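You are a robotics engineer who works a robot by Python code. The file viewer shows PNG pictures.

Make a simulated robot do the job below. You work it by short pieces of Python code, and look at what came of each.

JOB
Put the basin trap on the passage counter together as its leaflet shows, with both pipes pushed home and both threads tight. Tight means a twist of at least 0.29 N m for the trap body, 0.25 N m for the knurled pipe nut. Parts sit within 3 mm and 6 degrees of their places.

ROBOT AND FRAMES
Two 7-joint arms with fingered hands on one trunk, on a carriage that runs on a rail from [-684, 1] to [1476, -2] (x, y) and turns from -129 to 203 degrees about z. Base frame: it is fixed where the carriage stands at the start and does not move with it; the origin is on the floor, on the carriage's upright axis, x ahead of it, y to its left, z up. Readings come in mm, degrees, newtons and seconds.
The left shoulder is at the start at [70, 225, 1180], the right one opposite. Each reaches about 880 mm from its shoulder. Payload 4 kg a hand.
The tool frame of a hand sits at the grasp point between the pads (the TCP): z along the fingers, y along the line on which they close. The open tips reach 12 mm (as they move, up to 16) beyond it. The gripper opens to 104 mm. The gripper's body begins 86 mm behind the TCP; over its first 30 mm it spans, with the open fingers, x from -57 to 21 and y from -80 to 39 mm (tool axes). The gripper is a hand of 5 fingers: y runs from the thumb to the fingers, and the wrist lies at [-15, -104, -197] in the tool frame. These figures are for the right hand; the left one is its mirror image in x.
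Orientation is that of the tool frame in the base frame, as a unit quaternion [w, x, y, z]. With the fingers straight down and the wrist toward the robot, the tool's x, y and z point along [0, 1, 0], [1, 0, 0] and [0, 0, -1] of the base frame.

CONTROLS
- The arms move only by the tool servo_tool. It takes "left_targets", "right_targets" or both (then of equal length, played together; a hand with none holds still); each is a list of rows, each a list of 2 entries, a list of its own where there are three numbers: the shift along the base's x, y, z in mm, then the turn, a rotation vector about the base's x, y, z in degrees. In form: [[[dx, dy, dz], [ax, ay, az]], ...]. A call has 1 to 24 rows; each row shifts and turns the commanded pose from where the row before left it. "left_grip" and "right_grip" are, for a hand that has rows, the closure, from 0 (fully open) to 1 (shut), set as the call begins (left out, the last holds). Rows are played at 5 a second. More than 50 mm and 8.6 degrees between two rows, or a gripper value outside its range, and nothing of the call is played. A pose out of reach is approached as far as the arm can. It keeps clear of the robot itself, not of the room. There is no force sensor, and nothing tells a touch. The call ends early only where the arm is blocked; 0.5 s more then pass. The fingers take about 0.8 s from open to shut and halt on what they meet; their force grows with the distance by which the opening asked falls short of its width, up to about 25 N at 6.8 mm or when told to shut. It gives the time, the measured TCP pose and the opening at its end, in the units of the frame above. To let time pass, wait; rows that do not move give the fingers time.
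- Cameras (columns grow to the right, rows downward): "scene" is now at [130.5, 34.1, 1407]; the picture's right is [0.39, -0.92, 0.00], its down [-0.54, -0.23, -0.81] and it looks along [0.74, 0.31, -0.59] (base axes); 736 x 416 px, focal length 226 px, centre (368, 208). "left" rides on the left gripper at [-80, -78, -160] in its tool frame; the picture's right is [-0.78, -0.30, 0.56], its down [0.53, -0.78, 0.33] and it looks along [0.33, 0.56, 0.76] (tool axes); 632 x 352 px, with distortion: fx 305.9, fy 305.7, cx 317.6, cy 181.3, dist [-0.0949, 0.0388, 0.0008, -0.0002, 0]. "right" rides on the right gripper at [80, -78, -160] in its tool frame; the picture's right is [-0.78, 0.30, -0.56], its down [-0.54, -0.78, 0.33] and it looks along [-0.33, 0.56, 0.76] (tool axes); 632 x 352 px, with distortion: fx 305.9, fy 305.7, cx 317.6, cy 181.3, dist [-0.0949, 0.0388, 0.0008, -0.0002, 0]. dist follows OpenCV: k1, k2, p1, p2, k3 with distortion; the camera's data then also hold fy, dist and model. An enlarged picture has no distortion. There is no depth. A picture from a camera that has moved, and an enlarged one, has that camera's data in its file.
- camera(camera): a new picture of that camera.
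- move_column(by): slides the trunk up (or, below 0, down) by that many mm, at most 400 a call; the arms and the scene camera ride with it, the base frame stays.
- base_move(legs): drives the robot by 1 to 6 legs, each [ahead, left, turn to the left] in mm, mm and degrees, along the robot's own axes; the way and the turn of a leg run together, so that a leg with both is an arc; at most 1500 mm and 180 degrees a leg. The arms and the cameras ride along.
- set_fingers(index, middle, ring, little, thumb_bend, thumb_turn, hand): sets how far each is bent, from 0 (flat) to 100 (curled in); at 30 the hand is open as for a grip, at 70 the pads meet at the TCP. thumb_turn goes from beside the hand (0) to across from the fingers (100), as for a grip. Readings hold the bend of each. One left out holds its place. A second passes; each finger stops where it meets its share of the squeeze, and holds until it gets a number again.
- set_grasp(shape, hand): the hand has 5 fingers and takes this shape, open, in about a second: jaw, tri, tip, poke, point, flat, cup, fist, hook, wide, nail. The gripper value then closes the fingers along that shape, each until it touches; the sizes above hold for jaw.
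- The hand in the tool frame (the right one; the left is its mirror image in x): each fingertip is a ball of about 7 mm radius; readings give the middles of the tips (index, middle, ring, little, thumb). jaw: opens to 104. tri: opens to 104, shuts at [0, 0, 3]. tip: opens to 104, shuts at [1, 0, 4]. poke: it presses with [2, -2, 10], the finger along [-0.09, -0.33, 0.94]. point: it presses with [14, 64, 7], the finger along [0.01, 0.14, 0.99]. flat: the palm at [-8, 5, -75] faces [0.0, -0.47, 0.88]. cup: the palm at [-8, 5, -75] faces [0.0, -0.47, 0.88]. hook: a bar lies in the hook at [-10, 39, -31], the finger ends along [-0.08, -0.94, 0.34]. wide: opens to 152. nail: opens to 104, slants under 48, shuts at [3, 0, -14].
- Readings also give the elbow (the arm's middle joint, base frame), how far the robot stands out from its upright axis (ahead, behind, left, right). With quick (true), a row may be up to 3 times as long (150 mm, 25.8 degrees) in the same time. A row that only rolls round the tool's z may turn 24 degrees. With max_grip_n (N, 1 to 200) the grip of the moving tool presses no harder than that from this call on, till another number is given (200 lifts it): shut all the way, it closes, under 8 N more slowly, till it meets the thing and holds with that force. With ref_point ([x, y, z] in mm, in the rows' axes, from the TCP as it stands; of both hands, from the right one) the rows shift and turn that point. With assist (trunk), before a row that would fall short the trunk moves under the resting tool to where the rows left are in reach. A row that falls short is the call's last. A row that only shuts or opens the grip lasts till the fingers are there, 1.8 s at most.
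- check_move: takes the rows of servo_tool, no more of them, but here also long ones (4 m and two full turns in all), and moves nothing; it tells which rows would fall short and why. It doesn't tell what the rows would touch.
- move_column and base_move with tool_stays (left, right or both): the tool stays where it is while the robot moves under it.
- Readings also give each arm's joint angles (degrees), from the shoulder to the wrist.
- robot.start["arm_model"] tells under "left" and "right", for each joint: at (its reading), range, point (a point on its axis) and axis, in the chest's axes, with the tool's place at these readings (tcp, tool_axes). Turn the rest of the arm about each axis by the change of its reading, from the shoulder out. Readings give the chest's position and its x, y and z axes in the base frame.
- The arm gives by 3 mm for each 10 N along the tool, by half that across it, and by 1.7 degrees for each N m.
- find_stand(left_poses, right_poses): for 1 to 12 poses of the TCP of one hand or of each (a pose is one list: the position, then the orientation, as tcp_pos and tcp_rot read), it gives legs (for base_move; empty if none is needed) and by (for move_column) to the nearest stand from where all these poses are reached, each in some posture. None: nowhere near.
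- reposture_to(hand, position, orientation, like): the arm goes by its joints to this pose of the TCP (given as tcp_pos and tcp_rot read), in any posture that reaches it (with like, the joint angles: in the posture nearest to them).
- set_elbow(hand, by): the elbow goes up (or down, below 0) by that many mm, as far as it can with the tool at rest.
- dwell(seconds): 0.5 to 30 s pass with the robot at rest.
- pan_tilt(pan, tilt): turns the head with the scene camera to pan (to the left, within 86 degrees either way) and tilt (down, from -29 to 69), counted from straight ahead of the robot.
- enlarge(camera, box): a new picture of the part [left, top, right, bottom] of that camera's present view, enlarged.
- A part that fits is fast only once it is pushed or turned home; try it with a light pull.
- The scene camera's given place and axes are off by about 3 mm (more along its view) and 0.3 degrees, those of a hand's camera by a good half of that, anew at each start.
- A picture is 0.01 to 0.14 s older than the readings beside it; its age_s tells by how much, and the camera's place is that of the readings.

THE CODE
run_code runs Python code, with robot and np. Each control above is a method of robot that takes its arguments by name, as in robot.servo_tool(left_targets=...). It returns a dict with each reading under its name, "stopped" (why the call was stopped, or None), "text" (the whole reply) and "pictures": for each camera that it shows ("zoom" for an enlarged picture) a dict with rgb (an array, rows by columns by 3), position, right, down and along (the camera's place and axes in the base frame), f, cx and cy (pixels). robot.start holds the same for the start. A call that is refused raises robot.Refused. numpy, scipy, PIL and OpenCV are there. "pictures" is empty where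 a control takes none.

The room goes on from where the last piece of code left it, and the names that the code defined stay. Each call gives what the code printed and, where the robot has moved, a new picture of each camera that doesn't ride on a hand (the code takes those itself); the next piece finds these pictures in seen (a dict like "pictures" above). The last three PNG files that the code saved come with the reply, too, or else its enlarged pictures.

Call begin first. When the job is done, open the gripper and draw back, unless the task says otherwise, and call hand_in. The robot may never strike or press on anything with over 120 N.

Request:
begin()

```text
The code runs in /workdir/runs/start0.
t: 0.0
left_tcp_pos: [396.9, 482.2, 1144.3]
left_tcp_rot: [0.0, 0.708, 0.706, 0.0]
left_grip_width: 103.6
left_shape: jaw
left_bend: [30.0, 30.0, 30.0, 30.0, 30.0, 97.0]
left_fingertips: [[-6.1, 57.5, 3.1], [10.5, 59.4, 3.4], [28.0, 60.2, -0.2], [42.4, 56.7, -18.8], [-0.5, -58.9, 1.9]]
left_joint angles: [-9.1, 76.8, 52.4, 115.3, 84.1, -98.8, 14.8]
left_elbow: [72.0, 561.4, 1115.3]
right_tcp_pos: [639.6, 34.9, 1162.5]
right_tcp_rot: [0.0, 0.707, 0.707, 0.0]
right_grip_width: 103.5
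right_shape: jaw
right_bend: [30.0, 30.0, 30.0, 30.0, 30.0, 97.0]
right_fingertips: [[5.9, 58.1, 2.7], [-11.1, 59.1, 4.6], [-27.8, 59.0, 0.7], [-43.5, 56.8, -18.6], [0.1, -59.3, 2.2]]
right_joint angles: [102.2, 7.8, -75.9, 72.6, -116.5, 91.9, -118.8]
right_elbow: [402.0, -249.6, 1254.5]
trunk travel left (down, up): [-675.0, 265.0]
robot x, y, heading: [1.0, 1.2, -0.0]
stands out: [1696.0, 905.0, 624.0, 325.0]
chest position: [-0.1, -0.6, 1178.1]
chest axes: [[1.0, 0.0, 0.0], [0.0, 1.0, 0.0], [0.0, 0.0, 1.0]]
head pan, tilt: [23.0, 36.2]
at 0 s; pictures: scene
```

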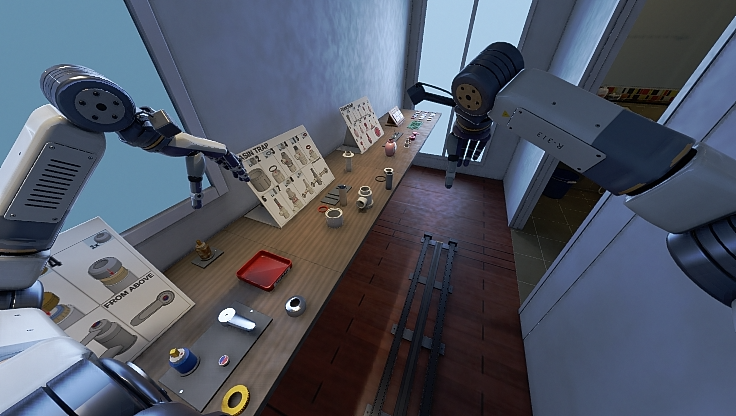

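```python
print(robot.start.keys())
for k,v in robot.start.items():
    if k not in ('pictures','text'): print(k,v)
from PIL import Image
r=robot.enlarge(camera='scene',box=[225,110,375,240])
Image.fromarray(r['pictures']['zoom']['rgb']).save('a.png')
print({k:v for k,v in r['pictures']['zoom'].items() if k!='rgb'}, r['pictures']['zoom']['rgb'].shape)
r=robot.enlarge(camera='scene',box=[305,135,425,235])
Image.fromarray(r['pictures']['zoom']['rgb']).save('b.png')
```

```text
dict_keys(['stopped', 'text', 't', 'left_tcp_pos', 'left_tcp_rot', 'left_grip_width', 'left_shape', 'left_bend', 'left_fingertips', 'left_joint angles', 'left_elbow', 'right_tcp_pos', 'right_tcp_rot', 'right_grip_width', 'right_shape', 'right_bend', 'right_fingertips', 'right_joint angles', 'right_elbow', 'trunk travel left (down, up)', 'robot x, y, heading', 'stands out', 'chest position', 'chest axes', 'head pan, tilt', 'pictures', 'arm_model'])
stopped None
t 0.0
left_tcp_pos [396.9, 482.2, 1144.3]
left_tcp_rot [0.0, 0.708, 0.706, 0.0]
left_grip_width 103.6
left_shape jaw
left_bend [30.0, 30.0, 30.0, 30.0, 30.0, 97.0]
left_fingertips [[-6.1, 57.5, 3.1], [10.5, 59.4, 3.4], [28.0, 60.2, -0.2], [42.4, 56.7, -18.8], [-0.5, -58.9, 1.9]]
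left_joint angles [-9.1, 76.8, 52.4, 115.3, 84.1, -98.8, 14.8]
left_elbow [72.0, 561.4, 1115.3]
right_tcp_pos [639.6, 34.9, 1162.5]
right_tcp_rot [0.0, 0.707, 0.707, 0.0]
right_grip_width 103.5
right_shape jaw
right_bend [30.0, 30.0, 30.0, 30.0, 30.0, 97.0]
right_fingertips [[5.9, 58.1, 2.7], [-11.1, 59.1, 4.6], [-27.8, 59.0, 0.7], [-43.5, 56.8, -18.6], [0.1, -59.3, 2.2]]
right_joint angles [102.2, 7.8, -75.9, 72.6, -116.5, 91.9, -118.8]
right_elbow [402.0, -249.6, 1254.5]
trunk travel left (down, up) [-675.0, 265.0]
robot x, y, heading [1.0, 1.2, -0.0]
stands out [1696.0, 905.0, 624.0, 325.0]
chest position [-0.1, -0.6, 1178.1]
chest axes [[1.0, 0.0, 0.0], [0.0, 1.0, 0.0], [0.0, 0.0, 1.0]]
head pan, tilt [23.0, 36.2]
arm_model {'left': {'at': [-9.07, 76.85, 52.39, 115.29, 84.12, -98.85, 14.8], 'range': [[-66.0, 170.0], [-23.0, 147.0], [-147.0, 147.0], [2.0, 144.0], [-164.0, 164.0], [-115.0, 115.0], [-172.0, 172.0]], 'point': [[70.0, 155.0, 0.0], [70.0, 225.0, 0.0], [66.3, 324.3, -22.9], [72.3, 559.7, -63.1], [146.4, 552.9, 10.0], [292.3, 497.9, 161.8], [325.4, 497.9, 117.9]], 'axis': [[0.0, -1.0, 0.0], [0.9875, 0.0, -0.1576], [0.0359, -0.9738, 0.2247], [0.6886, -0.1389, -0.7117], [-0.6701, 0.2529, -0.6978], [-0.2049, -0.9667, -0.1536], [-0.6018, 0.0007, 0.7986]], 'slides': [False, False, False, False, False, False, False], 'tcp': [396.7, 482.8, -35.4], 'tool_axes': [[0.0009, 1.0, -0.0002], [1.0, -0.0009, 0.0], [0.0, -0.0002, -1.0]]}, 'right': {'at': [102.17, 7.84, -75.9, 72.56, -116.49, 91.89, -118.82], 'range': [[-66.0, 170.0], [-23.0, 147.0], [-147.0, 147.0], [2.0, 144.0], [-164.0, 164.0], [-115.0, 115.0], [-172.0, 172.0]], 'point': [[70.0, -155.0, 0.0], [70.0, -225.0, 0.0], [168.7, -238.9, 21.3], [400.8, -252.2, 76.3], [456.1, -170.8, 111.1], [535.5, 19.7, 180.0], [568.5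, 19.8, 136.0]], 'axis': [[0.0, -1.0, 0.0], [0.2108, 0.0, -0.9775], [0.9684, -0.1364, 0.2088], [-0.2369, -0.2413, 0.9411], [0.3646, 0.8758, 0.3164], [-0.7003, 0.4818, -0.5267], [0.6014, 0.0006, -0.799]], 'slides': [False, False, False, False, False, False, False], 'tcp': [639.8, 34.8, -17.3], 'tool_axes': [[-0.0006, 1.0, 0.0003], [1.0, 0.0006, -0.0006], [-0.0006, 0.0003, -1.0]]}}
{'position': array([ 130.5,   34.1, 1407. ]), 'right': array([ 0.3899, -0.9208,  0.    ]), 'down': array([-0.5442, -0.2305, -0.8067]), 'along': array([ 0.7428,  0.3146, -0.591 ]), 'f': 723.2, 'cx': 585.6, 'cy': 313.6, 'age_s': 0.029} (416, 736, 3)
at 0 s; pictures: a.png, b.png
```

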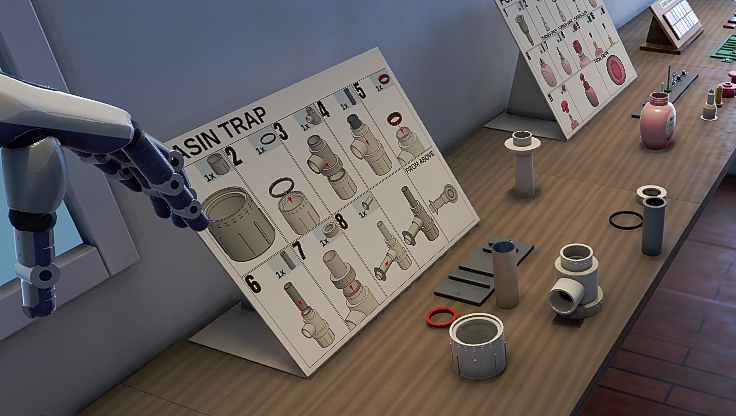

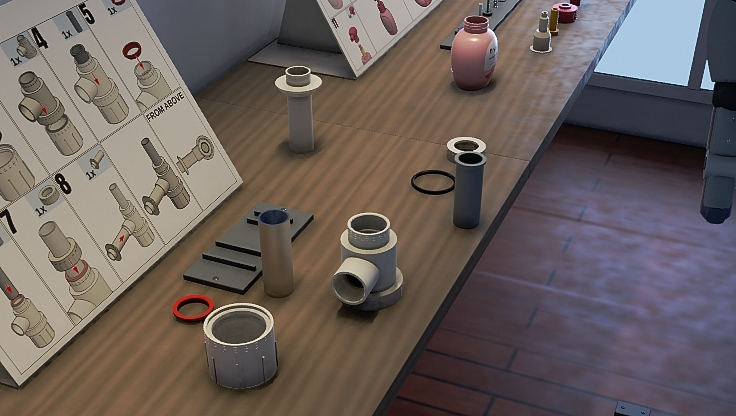

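```python
import cv2, json
from scipy.spatial.transform import Rotation as R
def ray(p,u,v):
    d=p.get('dist',None)
    if d is not None and np.any(np.array(d)!=0):
        K=np.array([[p['f'],0,p['cx']],[0,p.get('fy',p['f']),p['cy']],[0,0,1]])
        x,y=cv2.undistortPoints(np.array([[[u,v]]],float),K,np.array(d,float))[0,0]
    else:
        x=(u-p['cx'])/p['f']; y=(v-p['cy'])/p.get('fy',p['f'])
    dd=np.array(p['along'])+x*np.array(p['right'])+y*np.array(p['down'])
    return np.array(p['position'],float),dd/np.linalg.norm(dd)
def onz(p,u,v,z):
    o,d=ray(p,u,v); return o+d*(z-o[2])/d[2]
def proj(p,X):
    X=np.atleast_2d(np.array(X,float))-np.array(p['position'])
    c=np.stack([X@np.array(p['right']),X@np.array(p['down']),X@np.array(p['along'])],1)
    x=c[:,0]/c[:,2]; y=c[:,1]/c[:,2]
    d=p.get('dist',None)
    if d is not None:
        k1,k2,p1,p2,k3=d; r2=x*x+y*y; f=1+k1*r2+k2*r2**2+k3*r2**3
        x,y=x*f+2*p1*x*y+p2*(r2+2*x*x), y*f+p1*(r2+2*y*y)+2*p2*x*y
    return np.stack([p['cx']+p['f']*x,p['cy']+p.get('fy',p['f'])*y],1)
def tri(obs):
    A=np.zeros((3,3));b=np.zeros(3);rs=[]
    for p,u,v in obs:
        o,d=ray(p,u,v);M=np.eye(3)-np.outer(d,d);A+=M;b+=M@o;rs.append((o,M))
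    X=np.linalg.solve(A,b)
    return X,[round(float(np.linalg.norm(M@(X-o))),1) for o,M in rs]
def save(p,name,scale=1):
    im=Image.fromarray(p['rgb'])
    if scale!=1: im=im.resize((int(im.width*scale),int(im.height*scale)),Image.LANCZOS)
    im.save(name)
np.set_printoptions(precision=1,suppress=True)
s0=robot.start['pictures']['scene']
zb=r['pictures']['zoom']
for z in (750,800,850,900):
    print(z,'cup',onz(s0,334,222,z),'edge',onz(s0,256,415,z),onz(s0,441,114,z),'wall',onz(s0,200,245,z))
print(onz(s0,432,240,0),onz(s0,520,300,0),onz(s0,545,415,0))
r=robot.pan_tilt(pan=60,tilt=35)
print(r['text'])
```

```text
750 cup [797.2 483.9 750. ] edge [155.8 310.7 750. ] [2946.8  324.8  750. ] wall [461.1 907.6 750. ]
800 cup [746.5 449.7 800. ] edge [153.8 289.6 800. ] [2732.4  302.7  800. ] wall [436.  841.1 800. ]
850 cup [695.7 415.5 850. ] edge [151.9 268.6 850. ] [2518.1  280.6  850. ] wall [410.8 774.7 850. ]
900 cup [645.  381.2 900. ] edge [150.  247.5 900. ] [2303.8  258.4  900. ] wall [385.6 708.2 900. ]
[1679.    76.4    0. ] [1329.5 -575.8    0. ] [ 712.1 -619.4    0. ]
t: 1.4
left_tcp_pos: [396.9, 482.2, 1144.3]
left_tcp_rot: [0.0, 0.708, 0.706, 0.0]
left_grip_width: 103.6
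left_shape: jaw
left_bend: [30.0, 30.0, 30.0, 30.0, 30.0, 97.0]
left_fingertips: [[-6.1, 57.5, 3.1], [10.5, 59.4, 3.4], [28.0, 60.2, -0.2], [42.4, 56.7, -18.8], [-0.5, -58.9, 1.9]]
left_joint angles: [-9.1, 76.8, 52.4, 115.3, 84.1, -98.8, 14.8]
left_elbow: [72.0, 561.4, 1115.3]
right_tcp_pos: [639.6, 34.9, 1162.5]
right_tcp_rot: [0.0, 0.707, 0.707, 0.0]
right_grip_width: 103.5
right_shape: jaw
right_bend: [30.0, 30.0, 30.0, 30.0, 30.0, 97.0]
right_fingertips: [[5.9, 58.1, 2.7], [-11.1, 59.1, 4.6], [-27.8, 59.0, 0.7], [-43.5, 56.8, -18.6], [0.1, -59.3, 2.2]]
right_joint angles: [102.2, 7.8, -75.9, 72.6, -116.5, 91.9, -118.8]
right_elbow: [402.0, -249.6, 1254.5]
trunk travel left (down, up): [-675.0, 265.0]
robot x, y, heading: [1.0, 1.2, -0.0]
stands out: [1696.0, 905.0, 624.0, 325.0]
chest position: [-0.1, -0.6, 1178.1]
chest axes: [[1.0, 0.0, 0.0], [0.0, 1.0, 0.0], [0.0, 0.0, 1.0]]
head pan, tilt: [59.9, 35.0]
at 1 s; pictures: scene
```

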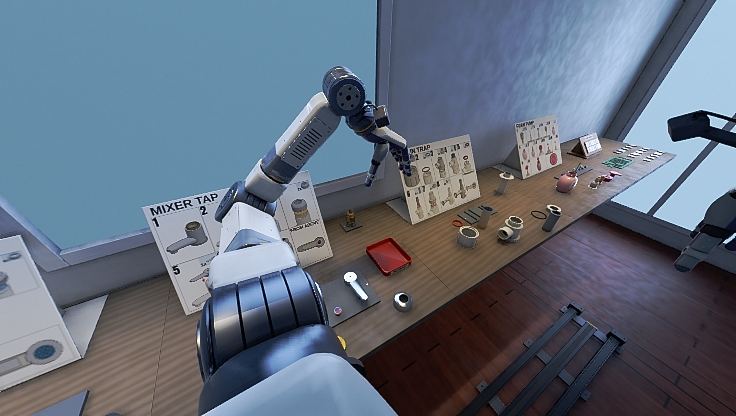

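```python
s1=seen['scene']
r=robot.move_column(by=150)
r=robot.base_move(legs=[[300,0,0]])
print(r['text'])
s2=robot.camera(camera='scene')['pictures']['scene']
l=robot.camera(camera='left')['pictures']['left']; save(l,'a.png')
print({k:v for k,v in l.items() if k!='rgb'})
```

```text
t: 6.4
left_tcp_pos: [695.2, 483.3, 1294.5]
left_tcp_rot: [0.0, 0.707, 0.707, -0.001]
left_grip_width: 103.6
left_shape: jaw
left_bend: [30.0, 30.0, 30.0, 30.0, 30.0, 97.0]
left_fingertips: [[-6.1, 57.5, 3.1], [10.5, 59.4, 3.4], [28.0, 60.2, -0.2], [42.4, 56.7, -18.8], [-0.5, -58.9, 1.9]]
left_joint angles: [-9.3, 76.7, 52.5, 115.4, 84.0, -98.7, 14.7]
left_elbow: [370.0, 558.8, 1263.7]
right_tcp_pos: [937.7, 35.4, 1311.2]
right_tcp_rot: [-0.001, 0.707, 0.708, -0.001]
right_grip_width: 103.5
right_shape: jaw
right_bend: [30.0, 30.0, 30.0, 30.0, 30.0, 97.0]
right_fingertips: [[5.9, 58.1, 2.7], [-11.1, 59.1, 4.6], [-27.8, 59.0, 0.7], [-43.5, 56.8, -18.6], [0.1, -59.3, 2.2]]
right_joint angles: [102.0, 7.9, -75.9, 72.7, -116.6, 91.9, -118.8]
right_elbow: [698.9, -251.4, 1405.5]
trunk travel left (down, up): [-826.0, 114.0]
robot x, y, heading: [299.2, 0.5, 0.0]
stands out: [1399.0, 1202.0, 624.0, 325.0]
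chest position: [299.8, -0.9, 1330.4]
chest axes: [[1.0, 0.0016, -0.0013], [-0.0016, 1.0, -0.0004], [0.0013, 0.0004, 1.0]]
head pan, tilt: [59.9, 35.0]
{'position': array([ 618.7,  404.1, 1453.9]), 'right': array([-0.3, -0.8, -0.6]), 'down': array([-0.8,  0.5, -0.3]), 'along': array([ 0.6,  0.3, -0.8]), 'f': 305.9, 'cx': 317.6, 'cy': 181.3, 'fy': 305.7, 'dist': array([-0.1,  0. ,  0. , -0. ,  0. ]), 'model': 'radial', 'age_s': 0.021}
at 6 s; pictures: scene, a.png
```

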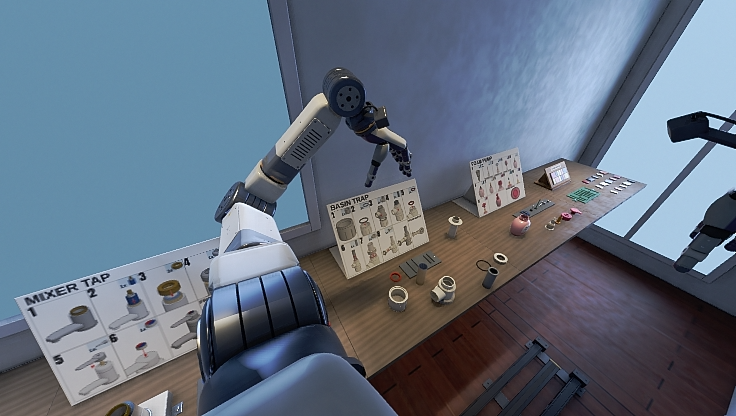

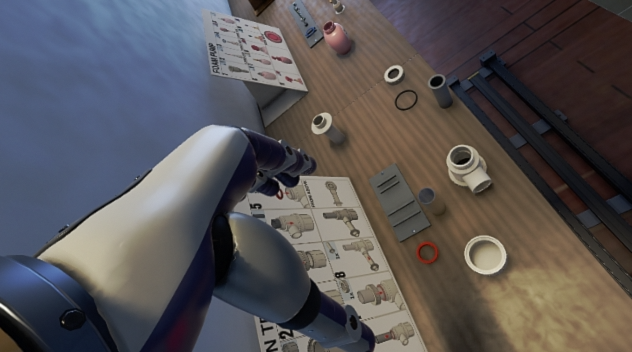

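```python
np.set_printoptions(precision=2,suppress=True)
print('red',tri([(s1,458,222),(s2,395,277),(l,428,252.5)]))
print('oring',tri([(s1,539,214.5),(s2,483.5,265.5),(l,406,100)]))
print('leaflet tl',tri([(s1,399,148),(s2,325.5,205)]), tri([(s1,470,134),(s2,415.5,178)]))
print('leaflet bl',tri([(s1,413,224),(s2,347,279)]), tri([(s1,481,197),(s2,430,240)]))
r=robot.enlarge(camera='scene',box=[315,170,440,285]); save(r['pictures']['zoom'],'a.png',1.5)
r=robot.enlarge(camera='left',box=[360,130,530,290]); save(r['pictures']['zoom'],'b.png',1.5)
```

```text
red (array([768.86, 510.56, 837.61]), [2.1, 3.8, 5.4])
oring (array([1119.4 ,  378.86,  831.24]), [2.5, 2.2, 4.6])
leaflet tl (array([ 589.24,  707.59, 1118.22]), [1.5, 1.5]) (array([1024.32,  746.26, 1091.62]), [1.1, 1.1])
leaflet bl (array([598.7 , 591.2 , 842.49]), [1.2, 1.2]) (array([1042.71,  610.89,  818.52]), [2.2, 2.2])
at 6 s; pictures: a.png, b.png
```

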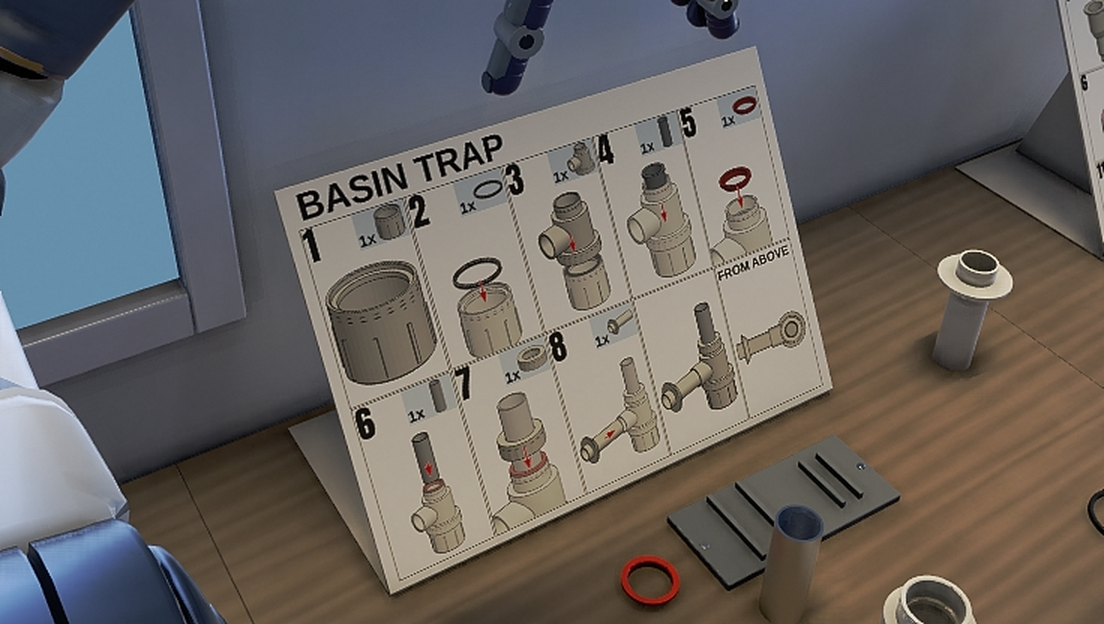

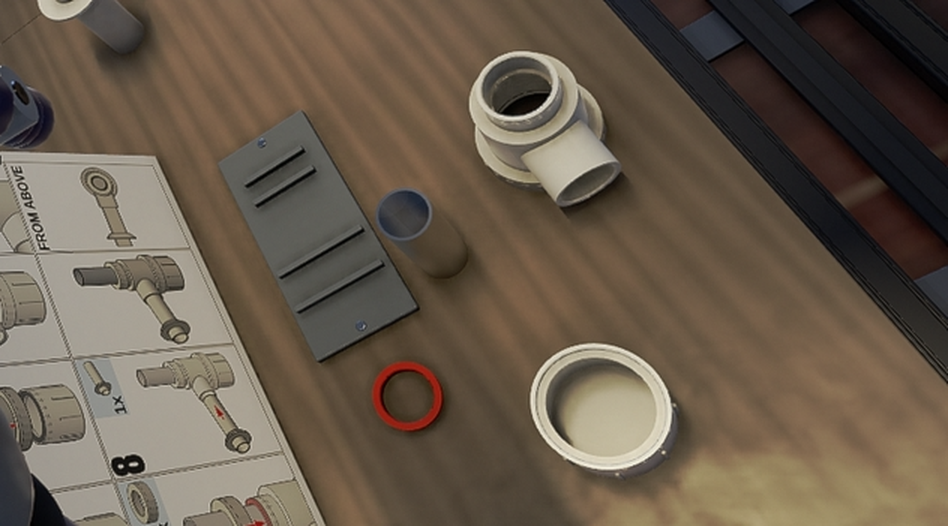

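```python
ST={}
def upd(r):
    for k,v in r.items():
        if k not in('pictures',): ST[k]=v
    return r
def q2R(q): return R.from_quat([q[1],q[2],q[3],q[0]])
def R2q(Rr):
    q=Rr.as_quat(); return [float(q[3]),float(q[0]),float(q[1]),float(q[2])]
def pose(h): return np.array(ST[h+'_tcp_pos'],float), q2R(ST[h+'_tcp_rot'])
def brief(h=None):
    for hh in ([h] if h else ['left','right']):
        p,Rr=pose(hh)
        print(hh,'pos',p,'x',Rr.as_matrix()[:,0],'y',Rr.as_matrix()[:,1],'z',Rr.as_matrix()[:,2],'w',ST[hh+'_grip_width'],'J',ST[hh+'_joint angles'])
    print('t',ST['t'],'stopped',ST.get('stopped'))
def mkrows(p0,R0,p1,R1,step=45,astep=8,n=None):
    dp=np.array(p1,float)-p0; rv=np.degrees((R1*R0.inv()).as_rotvec())
    if n is None: n=max(1,int(np.ceil(np.linalg.norm(dp)/step)),int(np.ceil(np.linalg.norm(rv)/astep)))
    return [[(dp/n).tolist(),(rv/n).tolist()] for i in range(n)]
def play(h,rows,grip=None,**kw):
    r=None
    for i in range(0,len(rows),24):
        a={h+'_targets':rows[i:i+24]}
        if grip is not None: a[h+'_grip']=grip
        r=upd(robot.servo_tool(**a,**kw))
        if r['stopped']:
            print('STOPPED',r['stopped']); break
    return r
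def goto(h,p1,R1=None,step=45,astep=8,grip=None,**kw):
    p0,R0=pose(h)
    if R1 is None: R1=R0
    if p1 is None: p1=p0
    return play(h,mkrows(p0,R0,p1,R1,step,astep),grip,**kw)
upd(robot.dwell(seconds=0.5))
print(robot.check_move(right_targets=[[[-240,-420,0],[0,0,0]]])['text'])
r=goto('right',pose('right')[0]+[-240,-420,0]); print(r['text'])
```

```text
every row is in reach
right fingertips at the last pose, as now bent (base frame): [[755.0, -379.0, 1310.0], [756.0, -396.0, 1309.0], [756.0, -413.0, 1313.0], [754.0, -428.0, 1332.0], [638.0, -385.0, 1311.0]]
STOPPED stopped in row 10 (right hand): the arm was blocked; the commanded pose is now the measured one
t: 9.2
left_tcp_pos: [693.4, 484.2, 1293.3]
left_tcp_rot: [0.001, 0.707, 0.707, -0.001]
left_grip_width: 103.5
left_shape: jaw
left_bend: [30.0, 30.0, 30.0, 30.0, 30.0, 97.0]
left_fingertips: [[-6.1, 57.5, 3.1], [10.5, 59.4, 3.4], [28.0, 60.2, -0.2], [42.4, 56.7, -18.8], [-0.5, -58.9, 1.9]]
left_joint angles: [-9.3, 76.7, 52.5, 115.4, 84.0, -98.7, 14.8]
left_elbow: [370.0, 558.8, 1263.7]
right_tcp_pos: [773.6, -250.9, 1309.4]
right_tcp_rot: [0.0, 0.707, 0.708, 0.0]
right_grip_width: 103.9
right_shape: jaw
right_bend: [30.0, 30.0, 30.0, 30.0, 30.0, 97.0]
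right_fingertips: [[5.9, 58.1, 2.7], [-11.1, 59.1, 4.6], [-27.8, 59.0, 0.7], [-43.5, 56.8, -18.6], [0.1, -59.3, 2.2]]
right_joint angles: [98.1, 63.1, -64.0, 122.8, -100.8, 96.6, -123.8]
right_elbow: [534.6, -522.4, 1363.7]
right joints allow a turn about the tool's z of: [310.0, -40.0]
trunk travel left (down, up): [-826.0, 114.0]
robot x, y, heading: [299.3, 0.5, 0.0]
stands out: [1399.0, 1202.0, 624.0, 593.0]
chest position: [296.1, 0.3, 1331.2]
chest axes: [[1.0, 0.0014, 0.0002], [-0.0014, 1.0, -0.0005], [-0.0002, 0.0005, 1.0]]
head pan, tilt: [59.9, 35.0]
stopped in row 10 (right hand): the arm was blocked; the commanded pose is now the measured one
at 9 s; pictures: scene
```

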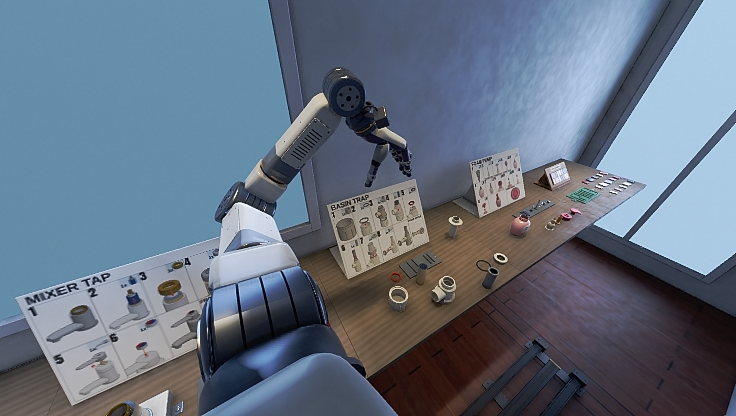

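```python
r=goto('right',pose('right')[0]+[0,110,0],step=25); print(ST['right_elbow'],ST['stands out']); brief()
r=upd(robot.pan_tilt(pan=-70,tilt=25))
```

```text
[621.6, -447.0, 1384.9] [1399.0, 1202.0, 624.0, 520.0]
left pos [ 692.7  482.2 1294.2] x [0. 1. 0.] y [1. 0. 0.] z [ 0.  0. -1.] w 103.5 J [-9.3, 76.7, 52.5, 115.4, 84.0, -98.7, 14.7]
right pos [ 773.7 -138.3 1309.7] x [-0.  1.  0.] y [1. 0. 0.] z [ 0.  0. -1.] w 103.9 J [100.8, 43.7, -67.2, 121.8, -104.0, 103.1, -107.3]
t 10.7 stopped None
at 13 s; pictures: scene
```

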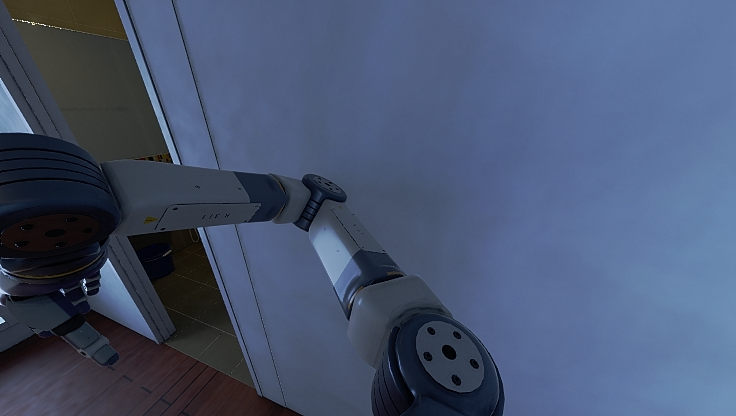

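```python
r=upd(robot.pan_tilt(pan=0,tilt=40))
r=upd(robot.base_move(legs=[[0,0,90]])); print(r['stopped'],ST['robot x, y, heading'])
if not r['stopped']:
    r=upd(robot.base_move(legs=[[0,-600,0]])); print(r['text'])
```

```text
None [298.6, -3.1, 91.1]
t: 23.0
left_tcp_pos: [405.5, 380.0, 1294.3]
left_tcp_rot: [0.0, -0.015, 1.0, 0.001]
left_grip_width: 103.5
left_shape: jaw
left_bend: [30.0, 30.0, 30.0, 30.0, 30.0, 97.0]
left_fingertips: [[-6.1, 57.5, 3.1], [10.5, 59.4, 3.4], [28.0, 60.2, -0.2], [42.4, 56.7, -18.8], [-0.5, -58.9, 1.9]]
left_joint angles: [-9.3, 76.7, 52.5, 115.4, 84.0, -98.7, 14.7]
left_elbow: [341.0, 53.9, 1267.1]
right_tcp_pos: [1025.0, 478.4, 1310.2]
right_tcp_rot: [-0.001, -0.014, 1.0, -0.001]
right_grip_width: 103.9
right_shape: jaw
right_bend: [30.0, 30.0, 30.0, 30.0, 30.0, 97.0]
right_fingertips: [[5.9, 58.1, 2.7], [-11.1, 59.1, 4.6], [-27.8, 59.0, 0.7], [-43.5, 56.8, -18.6], [0.1, -59.3, 2.2]]
right_joint angles: [100.7, 43.8, -67.1, 121.8, -104.0, 103.0, -107.3]
right_elbow: [1331.8, 334.8, 1386.6]
trunk travel left (down, up): [-826.0, 114.0]
robot x, y, heading: [900.9, -2.9, 91.8]
stands out: [551.0, 228.0, 1807.0, 800.0]
chest position: [900.9, -0.5, 1331.6]
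chest axes: [[-0.0299, 0.9996, 0.0001], [-0.9996, -0.0299, 0.0007], [0.0007, -0.0001, 1.0]]
head pan, tilt: [-0.1, 39.9]
at 23 s; pictures: scene
```

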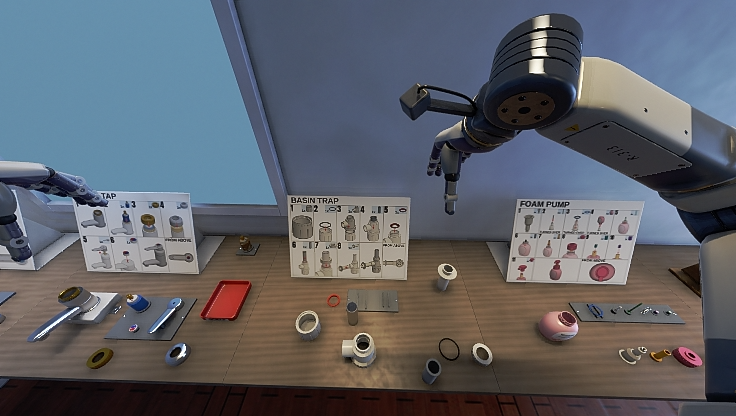

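```python
sA=seen['scene']
r=robot.enlarge(camera='scene',box=[285,192,355,245]); save(r['pictures']['zoom'],'a.png',1.6)
r=robot.enlarge(camera='scene',box=[345,192,415,245]); save(r['pictures']['zoom'],'b.png',1.6)
r=robot.enlarge(camera='scene',box=[287,232,411,282]); save(r['pictures']['zoom'],'c.png',2)
```

```text
at 23 s; pictures: a.png, b.png, c.png
```

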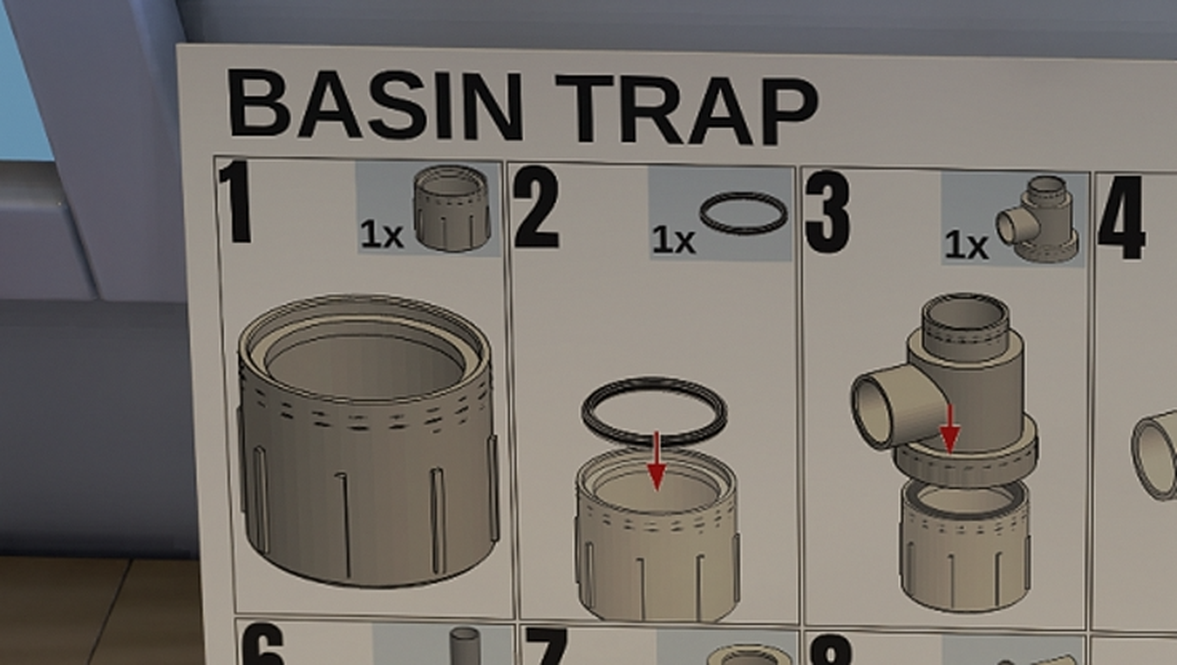

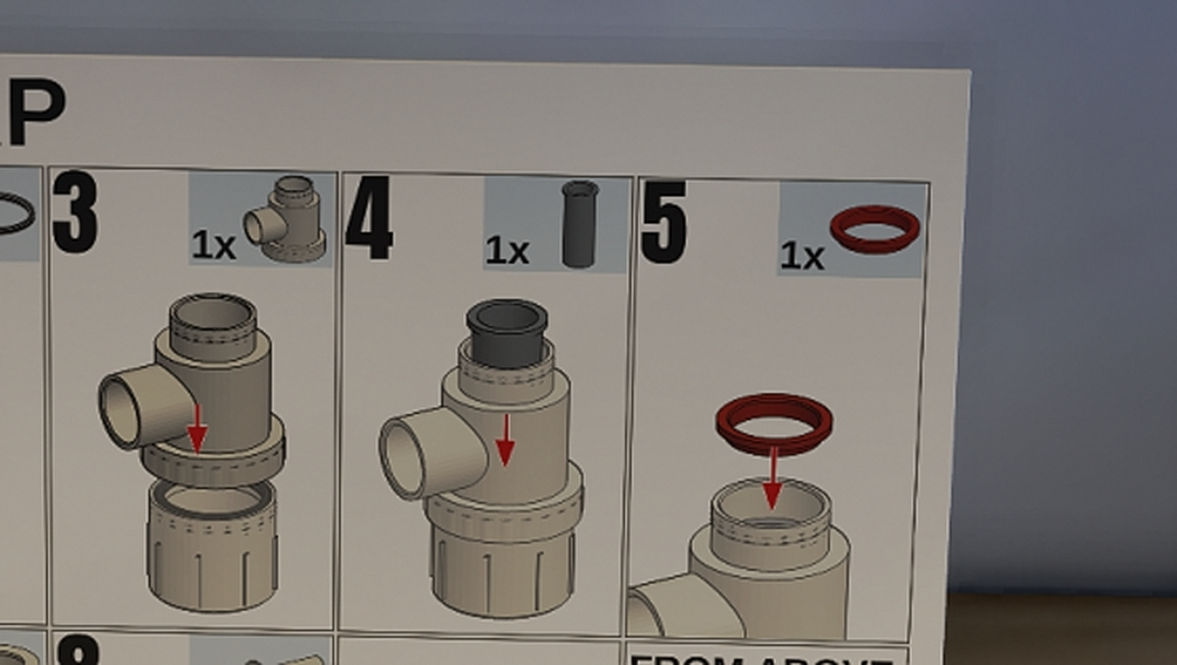

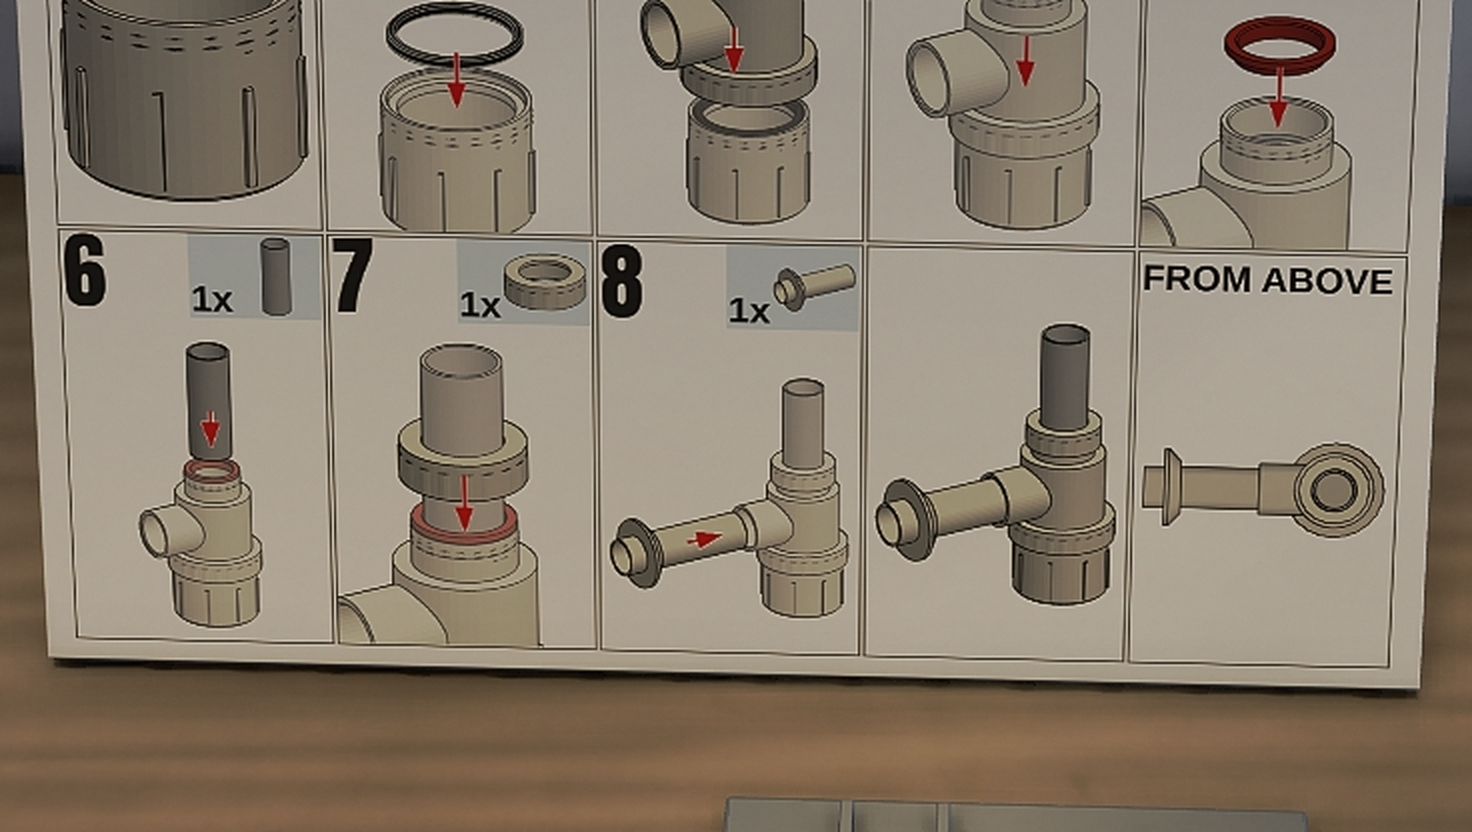

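```python
r=upd(robot.pan_tilt(pan=0,tilt=62))
sB=robot.camera(camera='scene')['pictures']['scene']
def zoomat(cam,X,half=40,name=None,scale=1.0,p=None):
    if p is None: p=robot.camera(camera=cam)['pictures'][cam]
    u,v=proj(p,X)[0]
    H,W=p['rgb'].shape[:2]
    hw=half*W/H
    box=[u-hw,v-half,u+hw,v+half]
    dx=max(0,-box[0])-max(0,box[2]-W); dy=max(0,-box[1])-max(0,box[3]-H)
    box=[int(round(box[0]+dx)),int(round(box[1]+dy)),int(round(box[2]+dx)),int(round(box[3]+dy))]
    z=robot.enlarge(camera=cam,box=box)['pictures']['zoom']
    if name: save(z,name,scale)
    return z
zA1=zoomat('scene',[800,440,860],50,'a.png',2,p=sB)
zA2=zoomat('scene',[1120,440,860],60,'b.png',2,p=sB)
```

```text
at 24 s; pictures: scene, a.png, b.png
```

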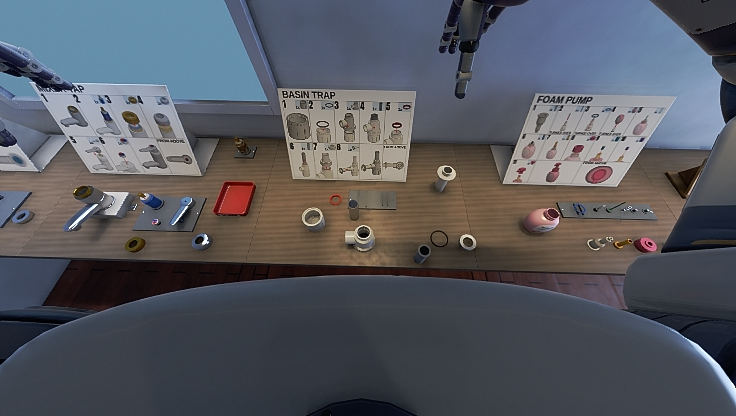

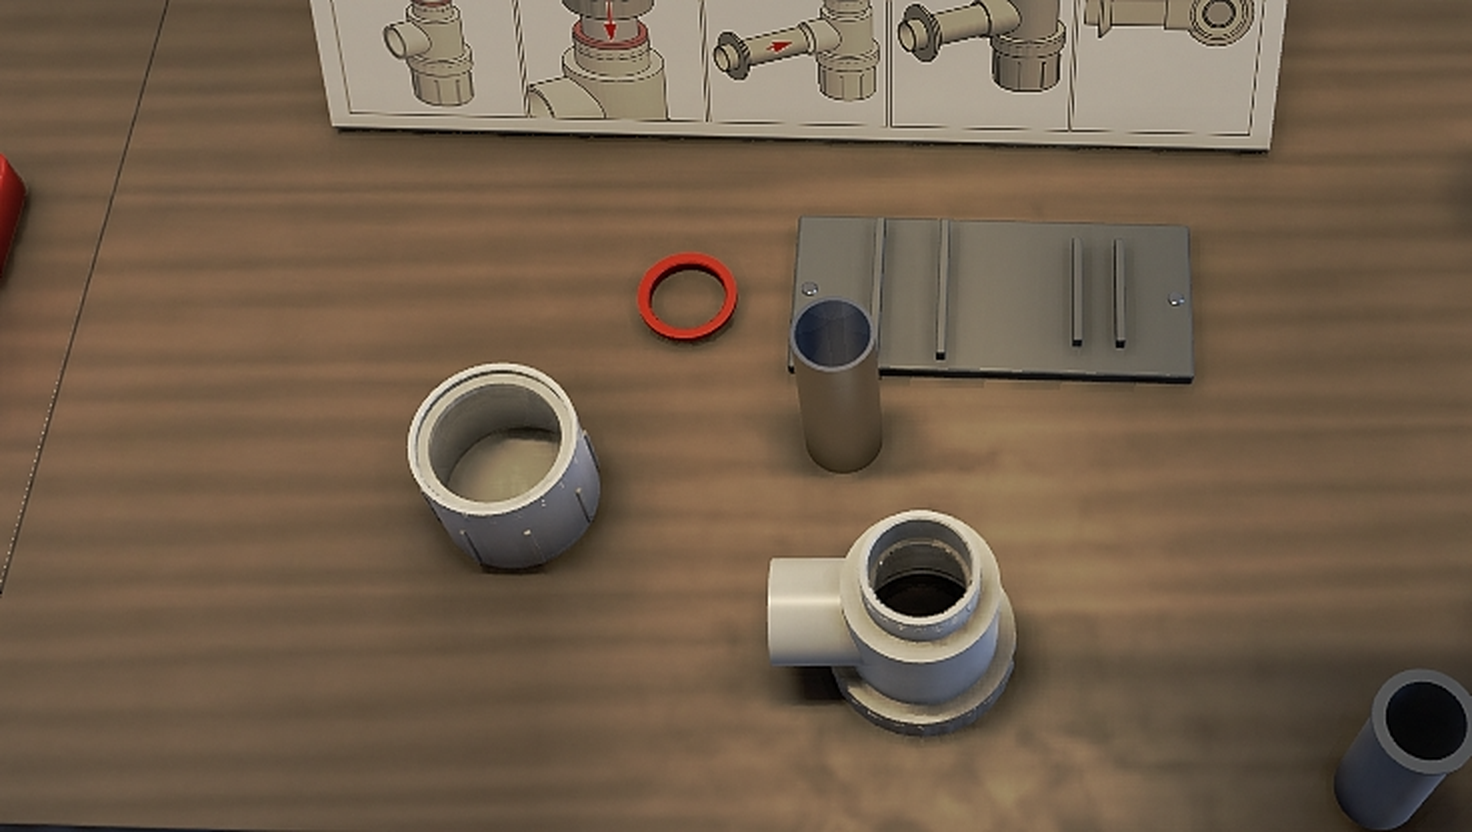

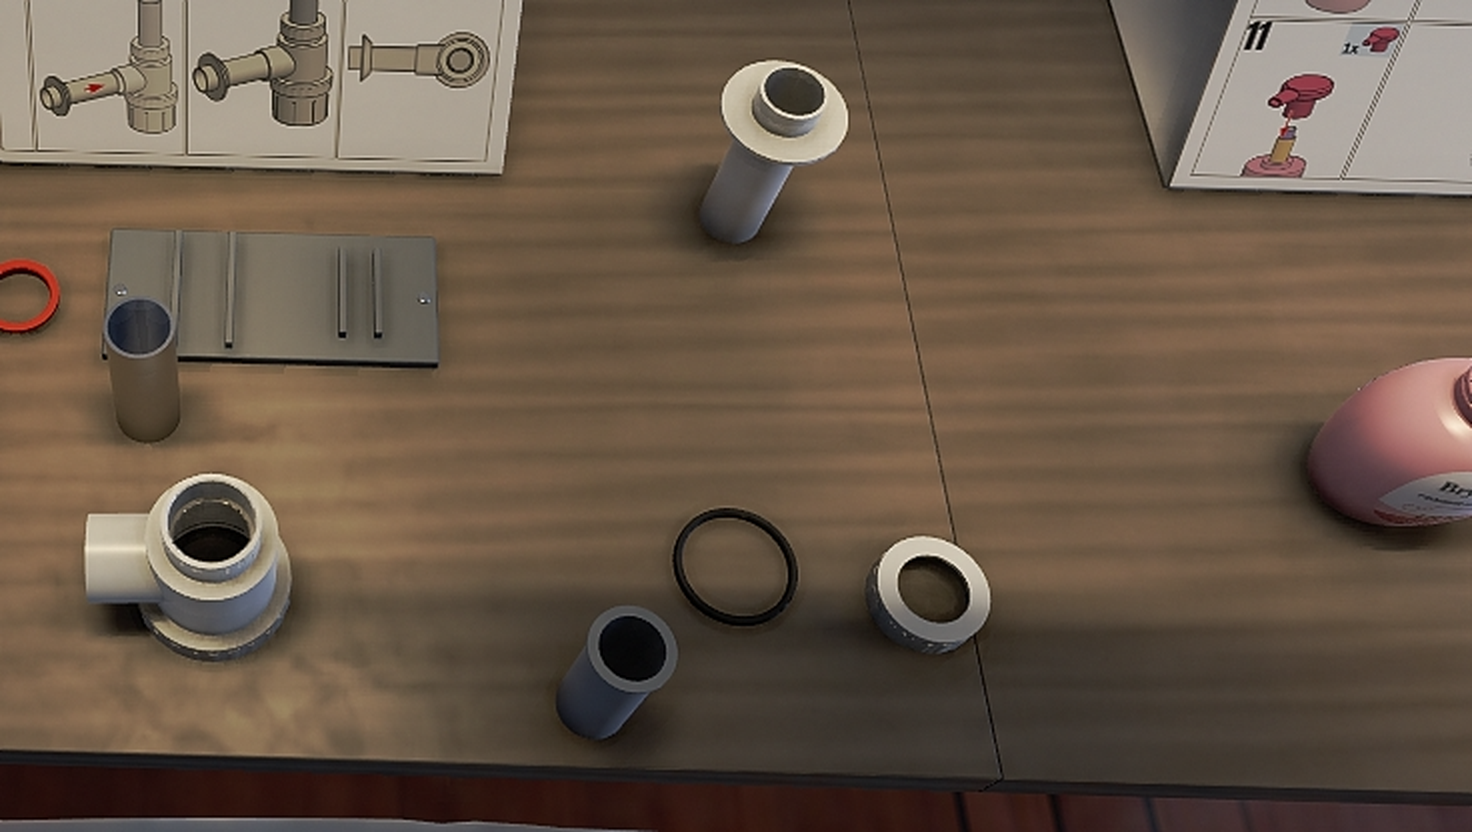

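```python
AM=robot.start['arm_model']
def chest():
    return np.array(ST['chest position'],float), np.array(ST['chest axes'],float).T
def fk_local(h,q):
    m=AM[h]; Rm=np.eye(3); t=np.zeros(3); pts=[];axs=[]
    for i in range(7):
        a=np.array(m['axis'][i]);a=a/np.linalg.norm(a);p=np.array(m['point'][i])
        pts.append(Rm@p+t);axs.append(Rm@a)
        th=np.radians(q[i]-m['at'][i]);K=np.array([[0,-a[2],a[1]],[a[2],0,-a[0]],[-a[1],a[0],0]])
        Ri=np.eye(3)+np.sin(th)*K+(1-np.cos(th))*K@K
        t=Rm@(p-Ri@p)+t; Rm=Rm@Ri
    return Rm@np.array(m['tcp'])+t, Rm@np.array(m['tool_axes']).T, np.array(pts),np.array(axs)
def fk(h,q,ch=None):
    c,C=ch or chest(); p,Rm,pts,axs=fk_local(h,q)
    return C@p+c, C@Rm, pts@C.T+c, axs@C.T
def ik(h,p,Rm,q0,ch=None,it=60,margin=4,center=0.03):
    q=np.array(q0,float); rg=np.array(AM[h]['range']); lo=rg[:,0]+margin; hi=rg[:,1]-margin
    if isinstance(Rm,R): Rm=Rm.as_matrix()
    mid=rg.mean(1); half=(rg[:,1]-rg[:,0])/2
    for k in range(it):
        pp,RR,pts,axs=fk(h,q,ch)
        e=np.r_[(p-pp)/200,R.from_matrix(Rm@RR.T).as_rotvec()]
        J=np.vstack([np.cross(axs,pp-pts).T/200,axs.T])
        w=np.ones(7)
        for _ in range(3):
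            Jw=J*w
            Ji=Jw.T@np.linalg.inv(Jw@Jw.T+1e-3*np.eye(6))
            g=-center*((q-mid)/half)**3*(k<it-12)*5
            dq=w*(Ji@e+(np.eye(7)-Ji@Jw)@g)
            bad=((q<=lo+1e-6)&(dq<0))|((q>=hi-1e-6)&(dq>0))
            if not bad.any(): break
            w[bad]=0
        dq=np.degrees(dq); m=np.abs(dq).max()
        if m>20: dq*=20/m
        q=np.clip(q+dq,lo,hi)
    pp,RR,pts,axs=fk(h,q,ch)
    return q,np.linalg.norm(p-pp),np.degrees(np.linalg.norm(R.from_matrix(Rm@RR.T).as_rotvec())),pts[3]
for h in('left','right'):
    p,Rm,pts,axs=fk(h,ST[h+'_joint angles']); print(p,ST[h+'_tcp_pos'],pts[3],ST[h+'_elbow'])
    print((pts[4:]-p)@Rm, axs[4:]@Rm)
def Rdown(yaw=0):
    # fingers down; yaw 0: tool y along +Y (wrist toward robot); yaw ccw from above
    M=np.array([[-1,0,0],[0,1,0],[0,0,-1]],float).T
    return R.from_euler('z',yaw,degrees=True)*R.from_matrix(M)
Z0=831
for n,(p,u,v,hh) in dict(cup=(zA1,497/2,438/2,58),red=(zA1,687/2,296/2,6),inlet=(zA1,834/2,333/2,100),body=(zA1,920/2,568/2,95),dip=(zA2,633/2,648/2,90),oring=(zA2,735/2,566/2,2),nut=(zA2,932/2,588/2,20),outlet=(zA2,794/2,94/2,130)).items():
    print(n,onz(p,u,v,Z0+hh))
print('edge',onz(zA2,100,378,Z0),onz(zA2,600,395,Z0),'leaf',onz(zA1,166,64,Z0),onz(zA1,635,75,Z0))
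print(sB['position'])
```

```text
[ 403.58  380.51 1294.18] [404.3, 381.5, 1294.6] [ 336.67   53.36 1266.71] [341.0, 53.9, 1267.1]
[[  69.52 -250.82  -45.76]
 [  14.97 -104.4  -197.2 ]
 [  15.    -71.31 -153.3 ]] [[ 0.25 -0.67  0.7 ]
 [-0.97 -0.2   0.15]
 [-0.   -0.6  -0.8 ]]
[1022.94  477.68 1309.98] [1022.8, 478.4, 1310.0] [1335.26  333.74 1386.1 ] [1337.3, 333.1, 1385.1]
[[-217.31 -125.38 -120.14]
 [ -14.96 -104.41 -197.25]
 [ -14.91  -71.39 -153.26]] [[ 0.93  0.1  -0.35]
 [ 0.3  -0.76  0.57]
 [-0.    0.6   0.8 ]]
cup [715.27 415.63 889.  ]
red [771.11 509.03 837.  ]
inlet [842.7  440.93 931.  ]
body [876.94 353.06 926.  ]
dip [1046.14  305.98  921.  ]
oring [1119.18  375.05  833.  ]
nut [1201.07  360.2   851.  ]
outlet [1131.06  551.37  961.  ]
edge [872.94 280.11 831.  ] [1310.65  277.67  831.  ] leaf [602.81 594.76 831.  ] [1022.01  594.71  831.  ]
[ 896.2  113.1 1523.5]
at 24 s; pictures: none, as the robot has not moved
```

```python
P0=dict(cup=[715,416,870],red=[771,509,835],inlet=[843,441,890],body=[870,353,890],dip=[1046,306,880],oring=[1119,375,833],nut=[1201,360,845],outlet=[1131,551,910])
VIEWS={k:[] for k in P0}
for k,X in P0.items():
    VIEWS[k].append(zoomat('scene',X,34,p=sB))
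def montage(ims,name,cols=2,scale=1.0):
    ims=[i['rgb'] if isinstance(i,dict) else i for i in ims]
    H=max(i.shape[0] for i in ims);W=max(i.shape[1] for i in ims)
    rows=(len(ims)+cols-1)//cols
    M=np.zeros((H*rows,W*cols,3),np.uint8)
    for n,i in enumerate(ims):
        M[(n//cols)*H:(n//cols)*H+i.shape[0],(n%cols)*W:(n%cols)*W+i.shape[1]]=i
    if scale!=1: M=cv2.resize(M,None,fx=scale,fy=scale,interpolation=cv2.INTER_CUBIC)
    Image.fromarray(M).save(name)
montage([VIEWS[k][0]['rgb'][:,200:536] for k in P0],'a.png',4,1.2)
c,C=chest()
for h in ('right','left'):
  for cz in (1180,1330,1430):
    ch=(np.array([c[0],c[1],cz]),C); out=[]
    for sgn in (1,-1):
        q,e,ea,el=ik(h,np.array([900,420,940.]),Rdown(0),ST[h+'_joint angles'],ch)
        last=None
        for yaw in range(0,sgn*270,sgn*10):
            q,e,ea,el=ik(h,np.array([900,420,940.]),Rdown(yaw),q,ch,it=25)
            if e>2 or ea>1: break
            last=(yaw,q.round(0),el.round(0))
        out.append(last)
    print(h,cz,out)
```

```text
right 1180 [(70, array([  91.,   40., -100.,  124., -107.,   47., -159.]), array([1318.,  353., 1182.])), (-260, array([ 89.,  38., -96., 113., -76.,  51., 150.]), array([1306.,  361., 1172.]))]
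right 1330 [(80, array([  89.,   31., -124.,  111., -115.,   21., -165.]), array([1272.,  380., 1311.])), (-260, array([ 60.,  35., -86., 103., -95.,  52., 142.]), array([1293.,  331., 1186.]))]
right 1430 [(10, array([  79.,    9., -137.,  107., -160.,   66.,  -53.]), array([1153.,  405., 1354.])), (-260, array([ 47.,  31., -83.,  91., -99.,  48., 130.]), array([1270.,  304., 1227.]))]
left 1180 [None, None]
left 1330 [None, None]
left 1430 [(70, array([   7.,  -19.,  -39.,   79.,  -47., -107.,  101.]), array([ 792.,  121., 1117.])), (-240, array([  62.,   -7., -105.,   60.,   78., -103., -168.]), array([ 724.,  356., 1267.]))]
at 24 s; pictures: a.png
```

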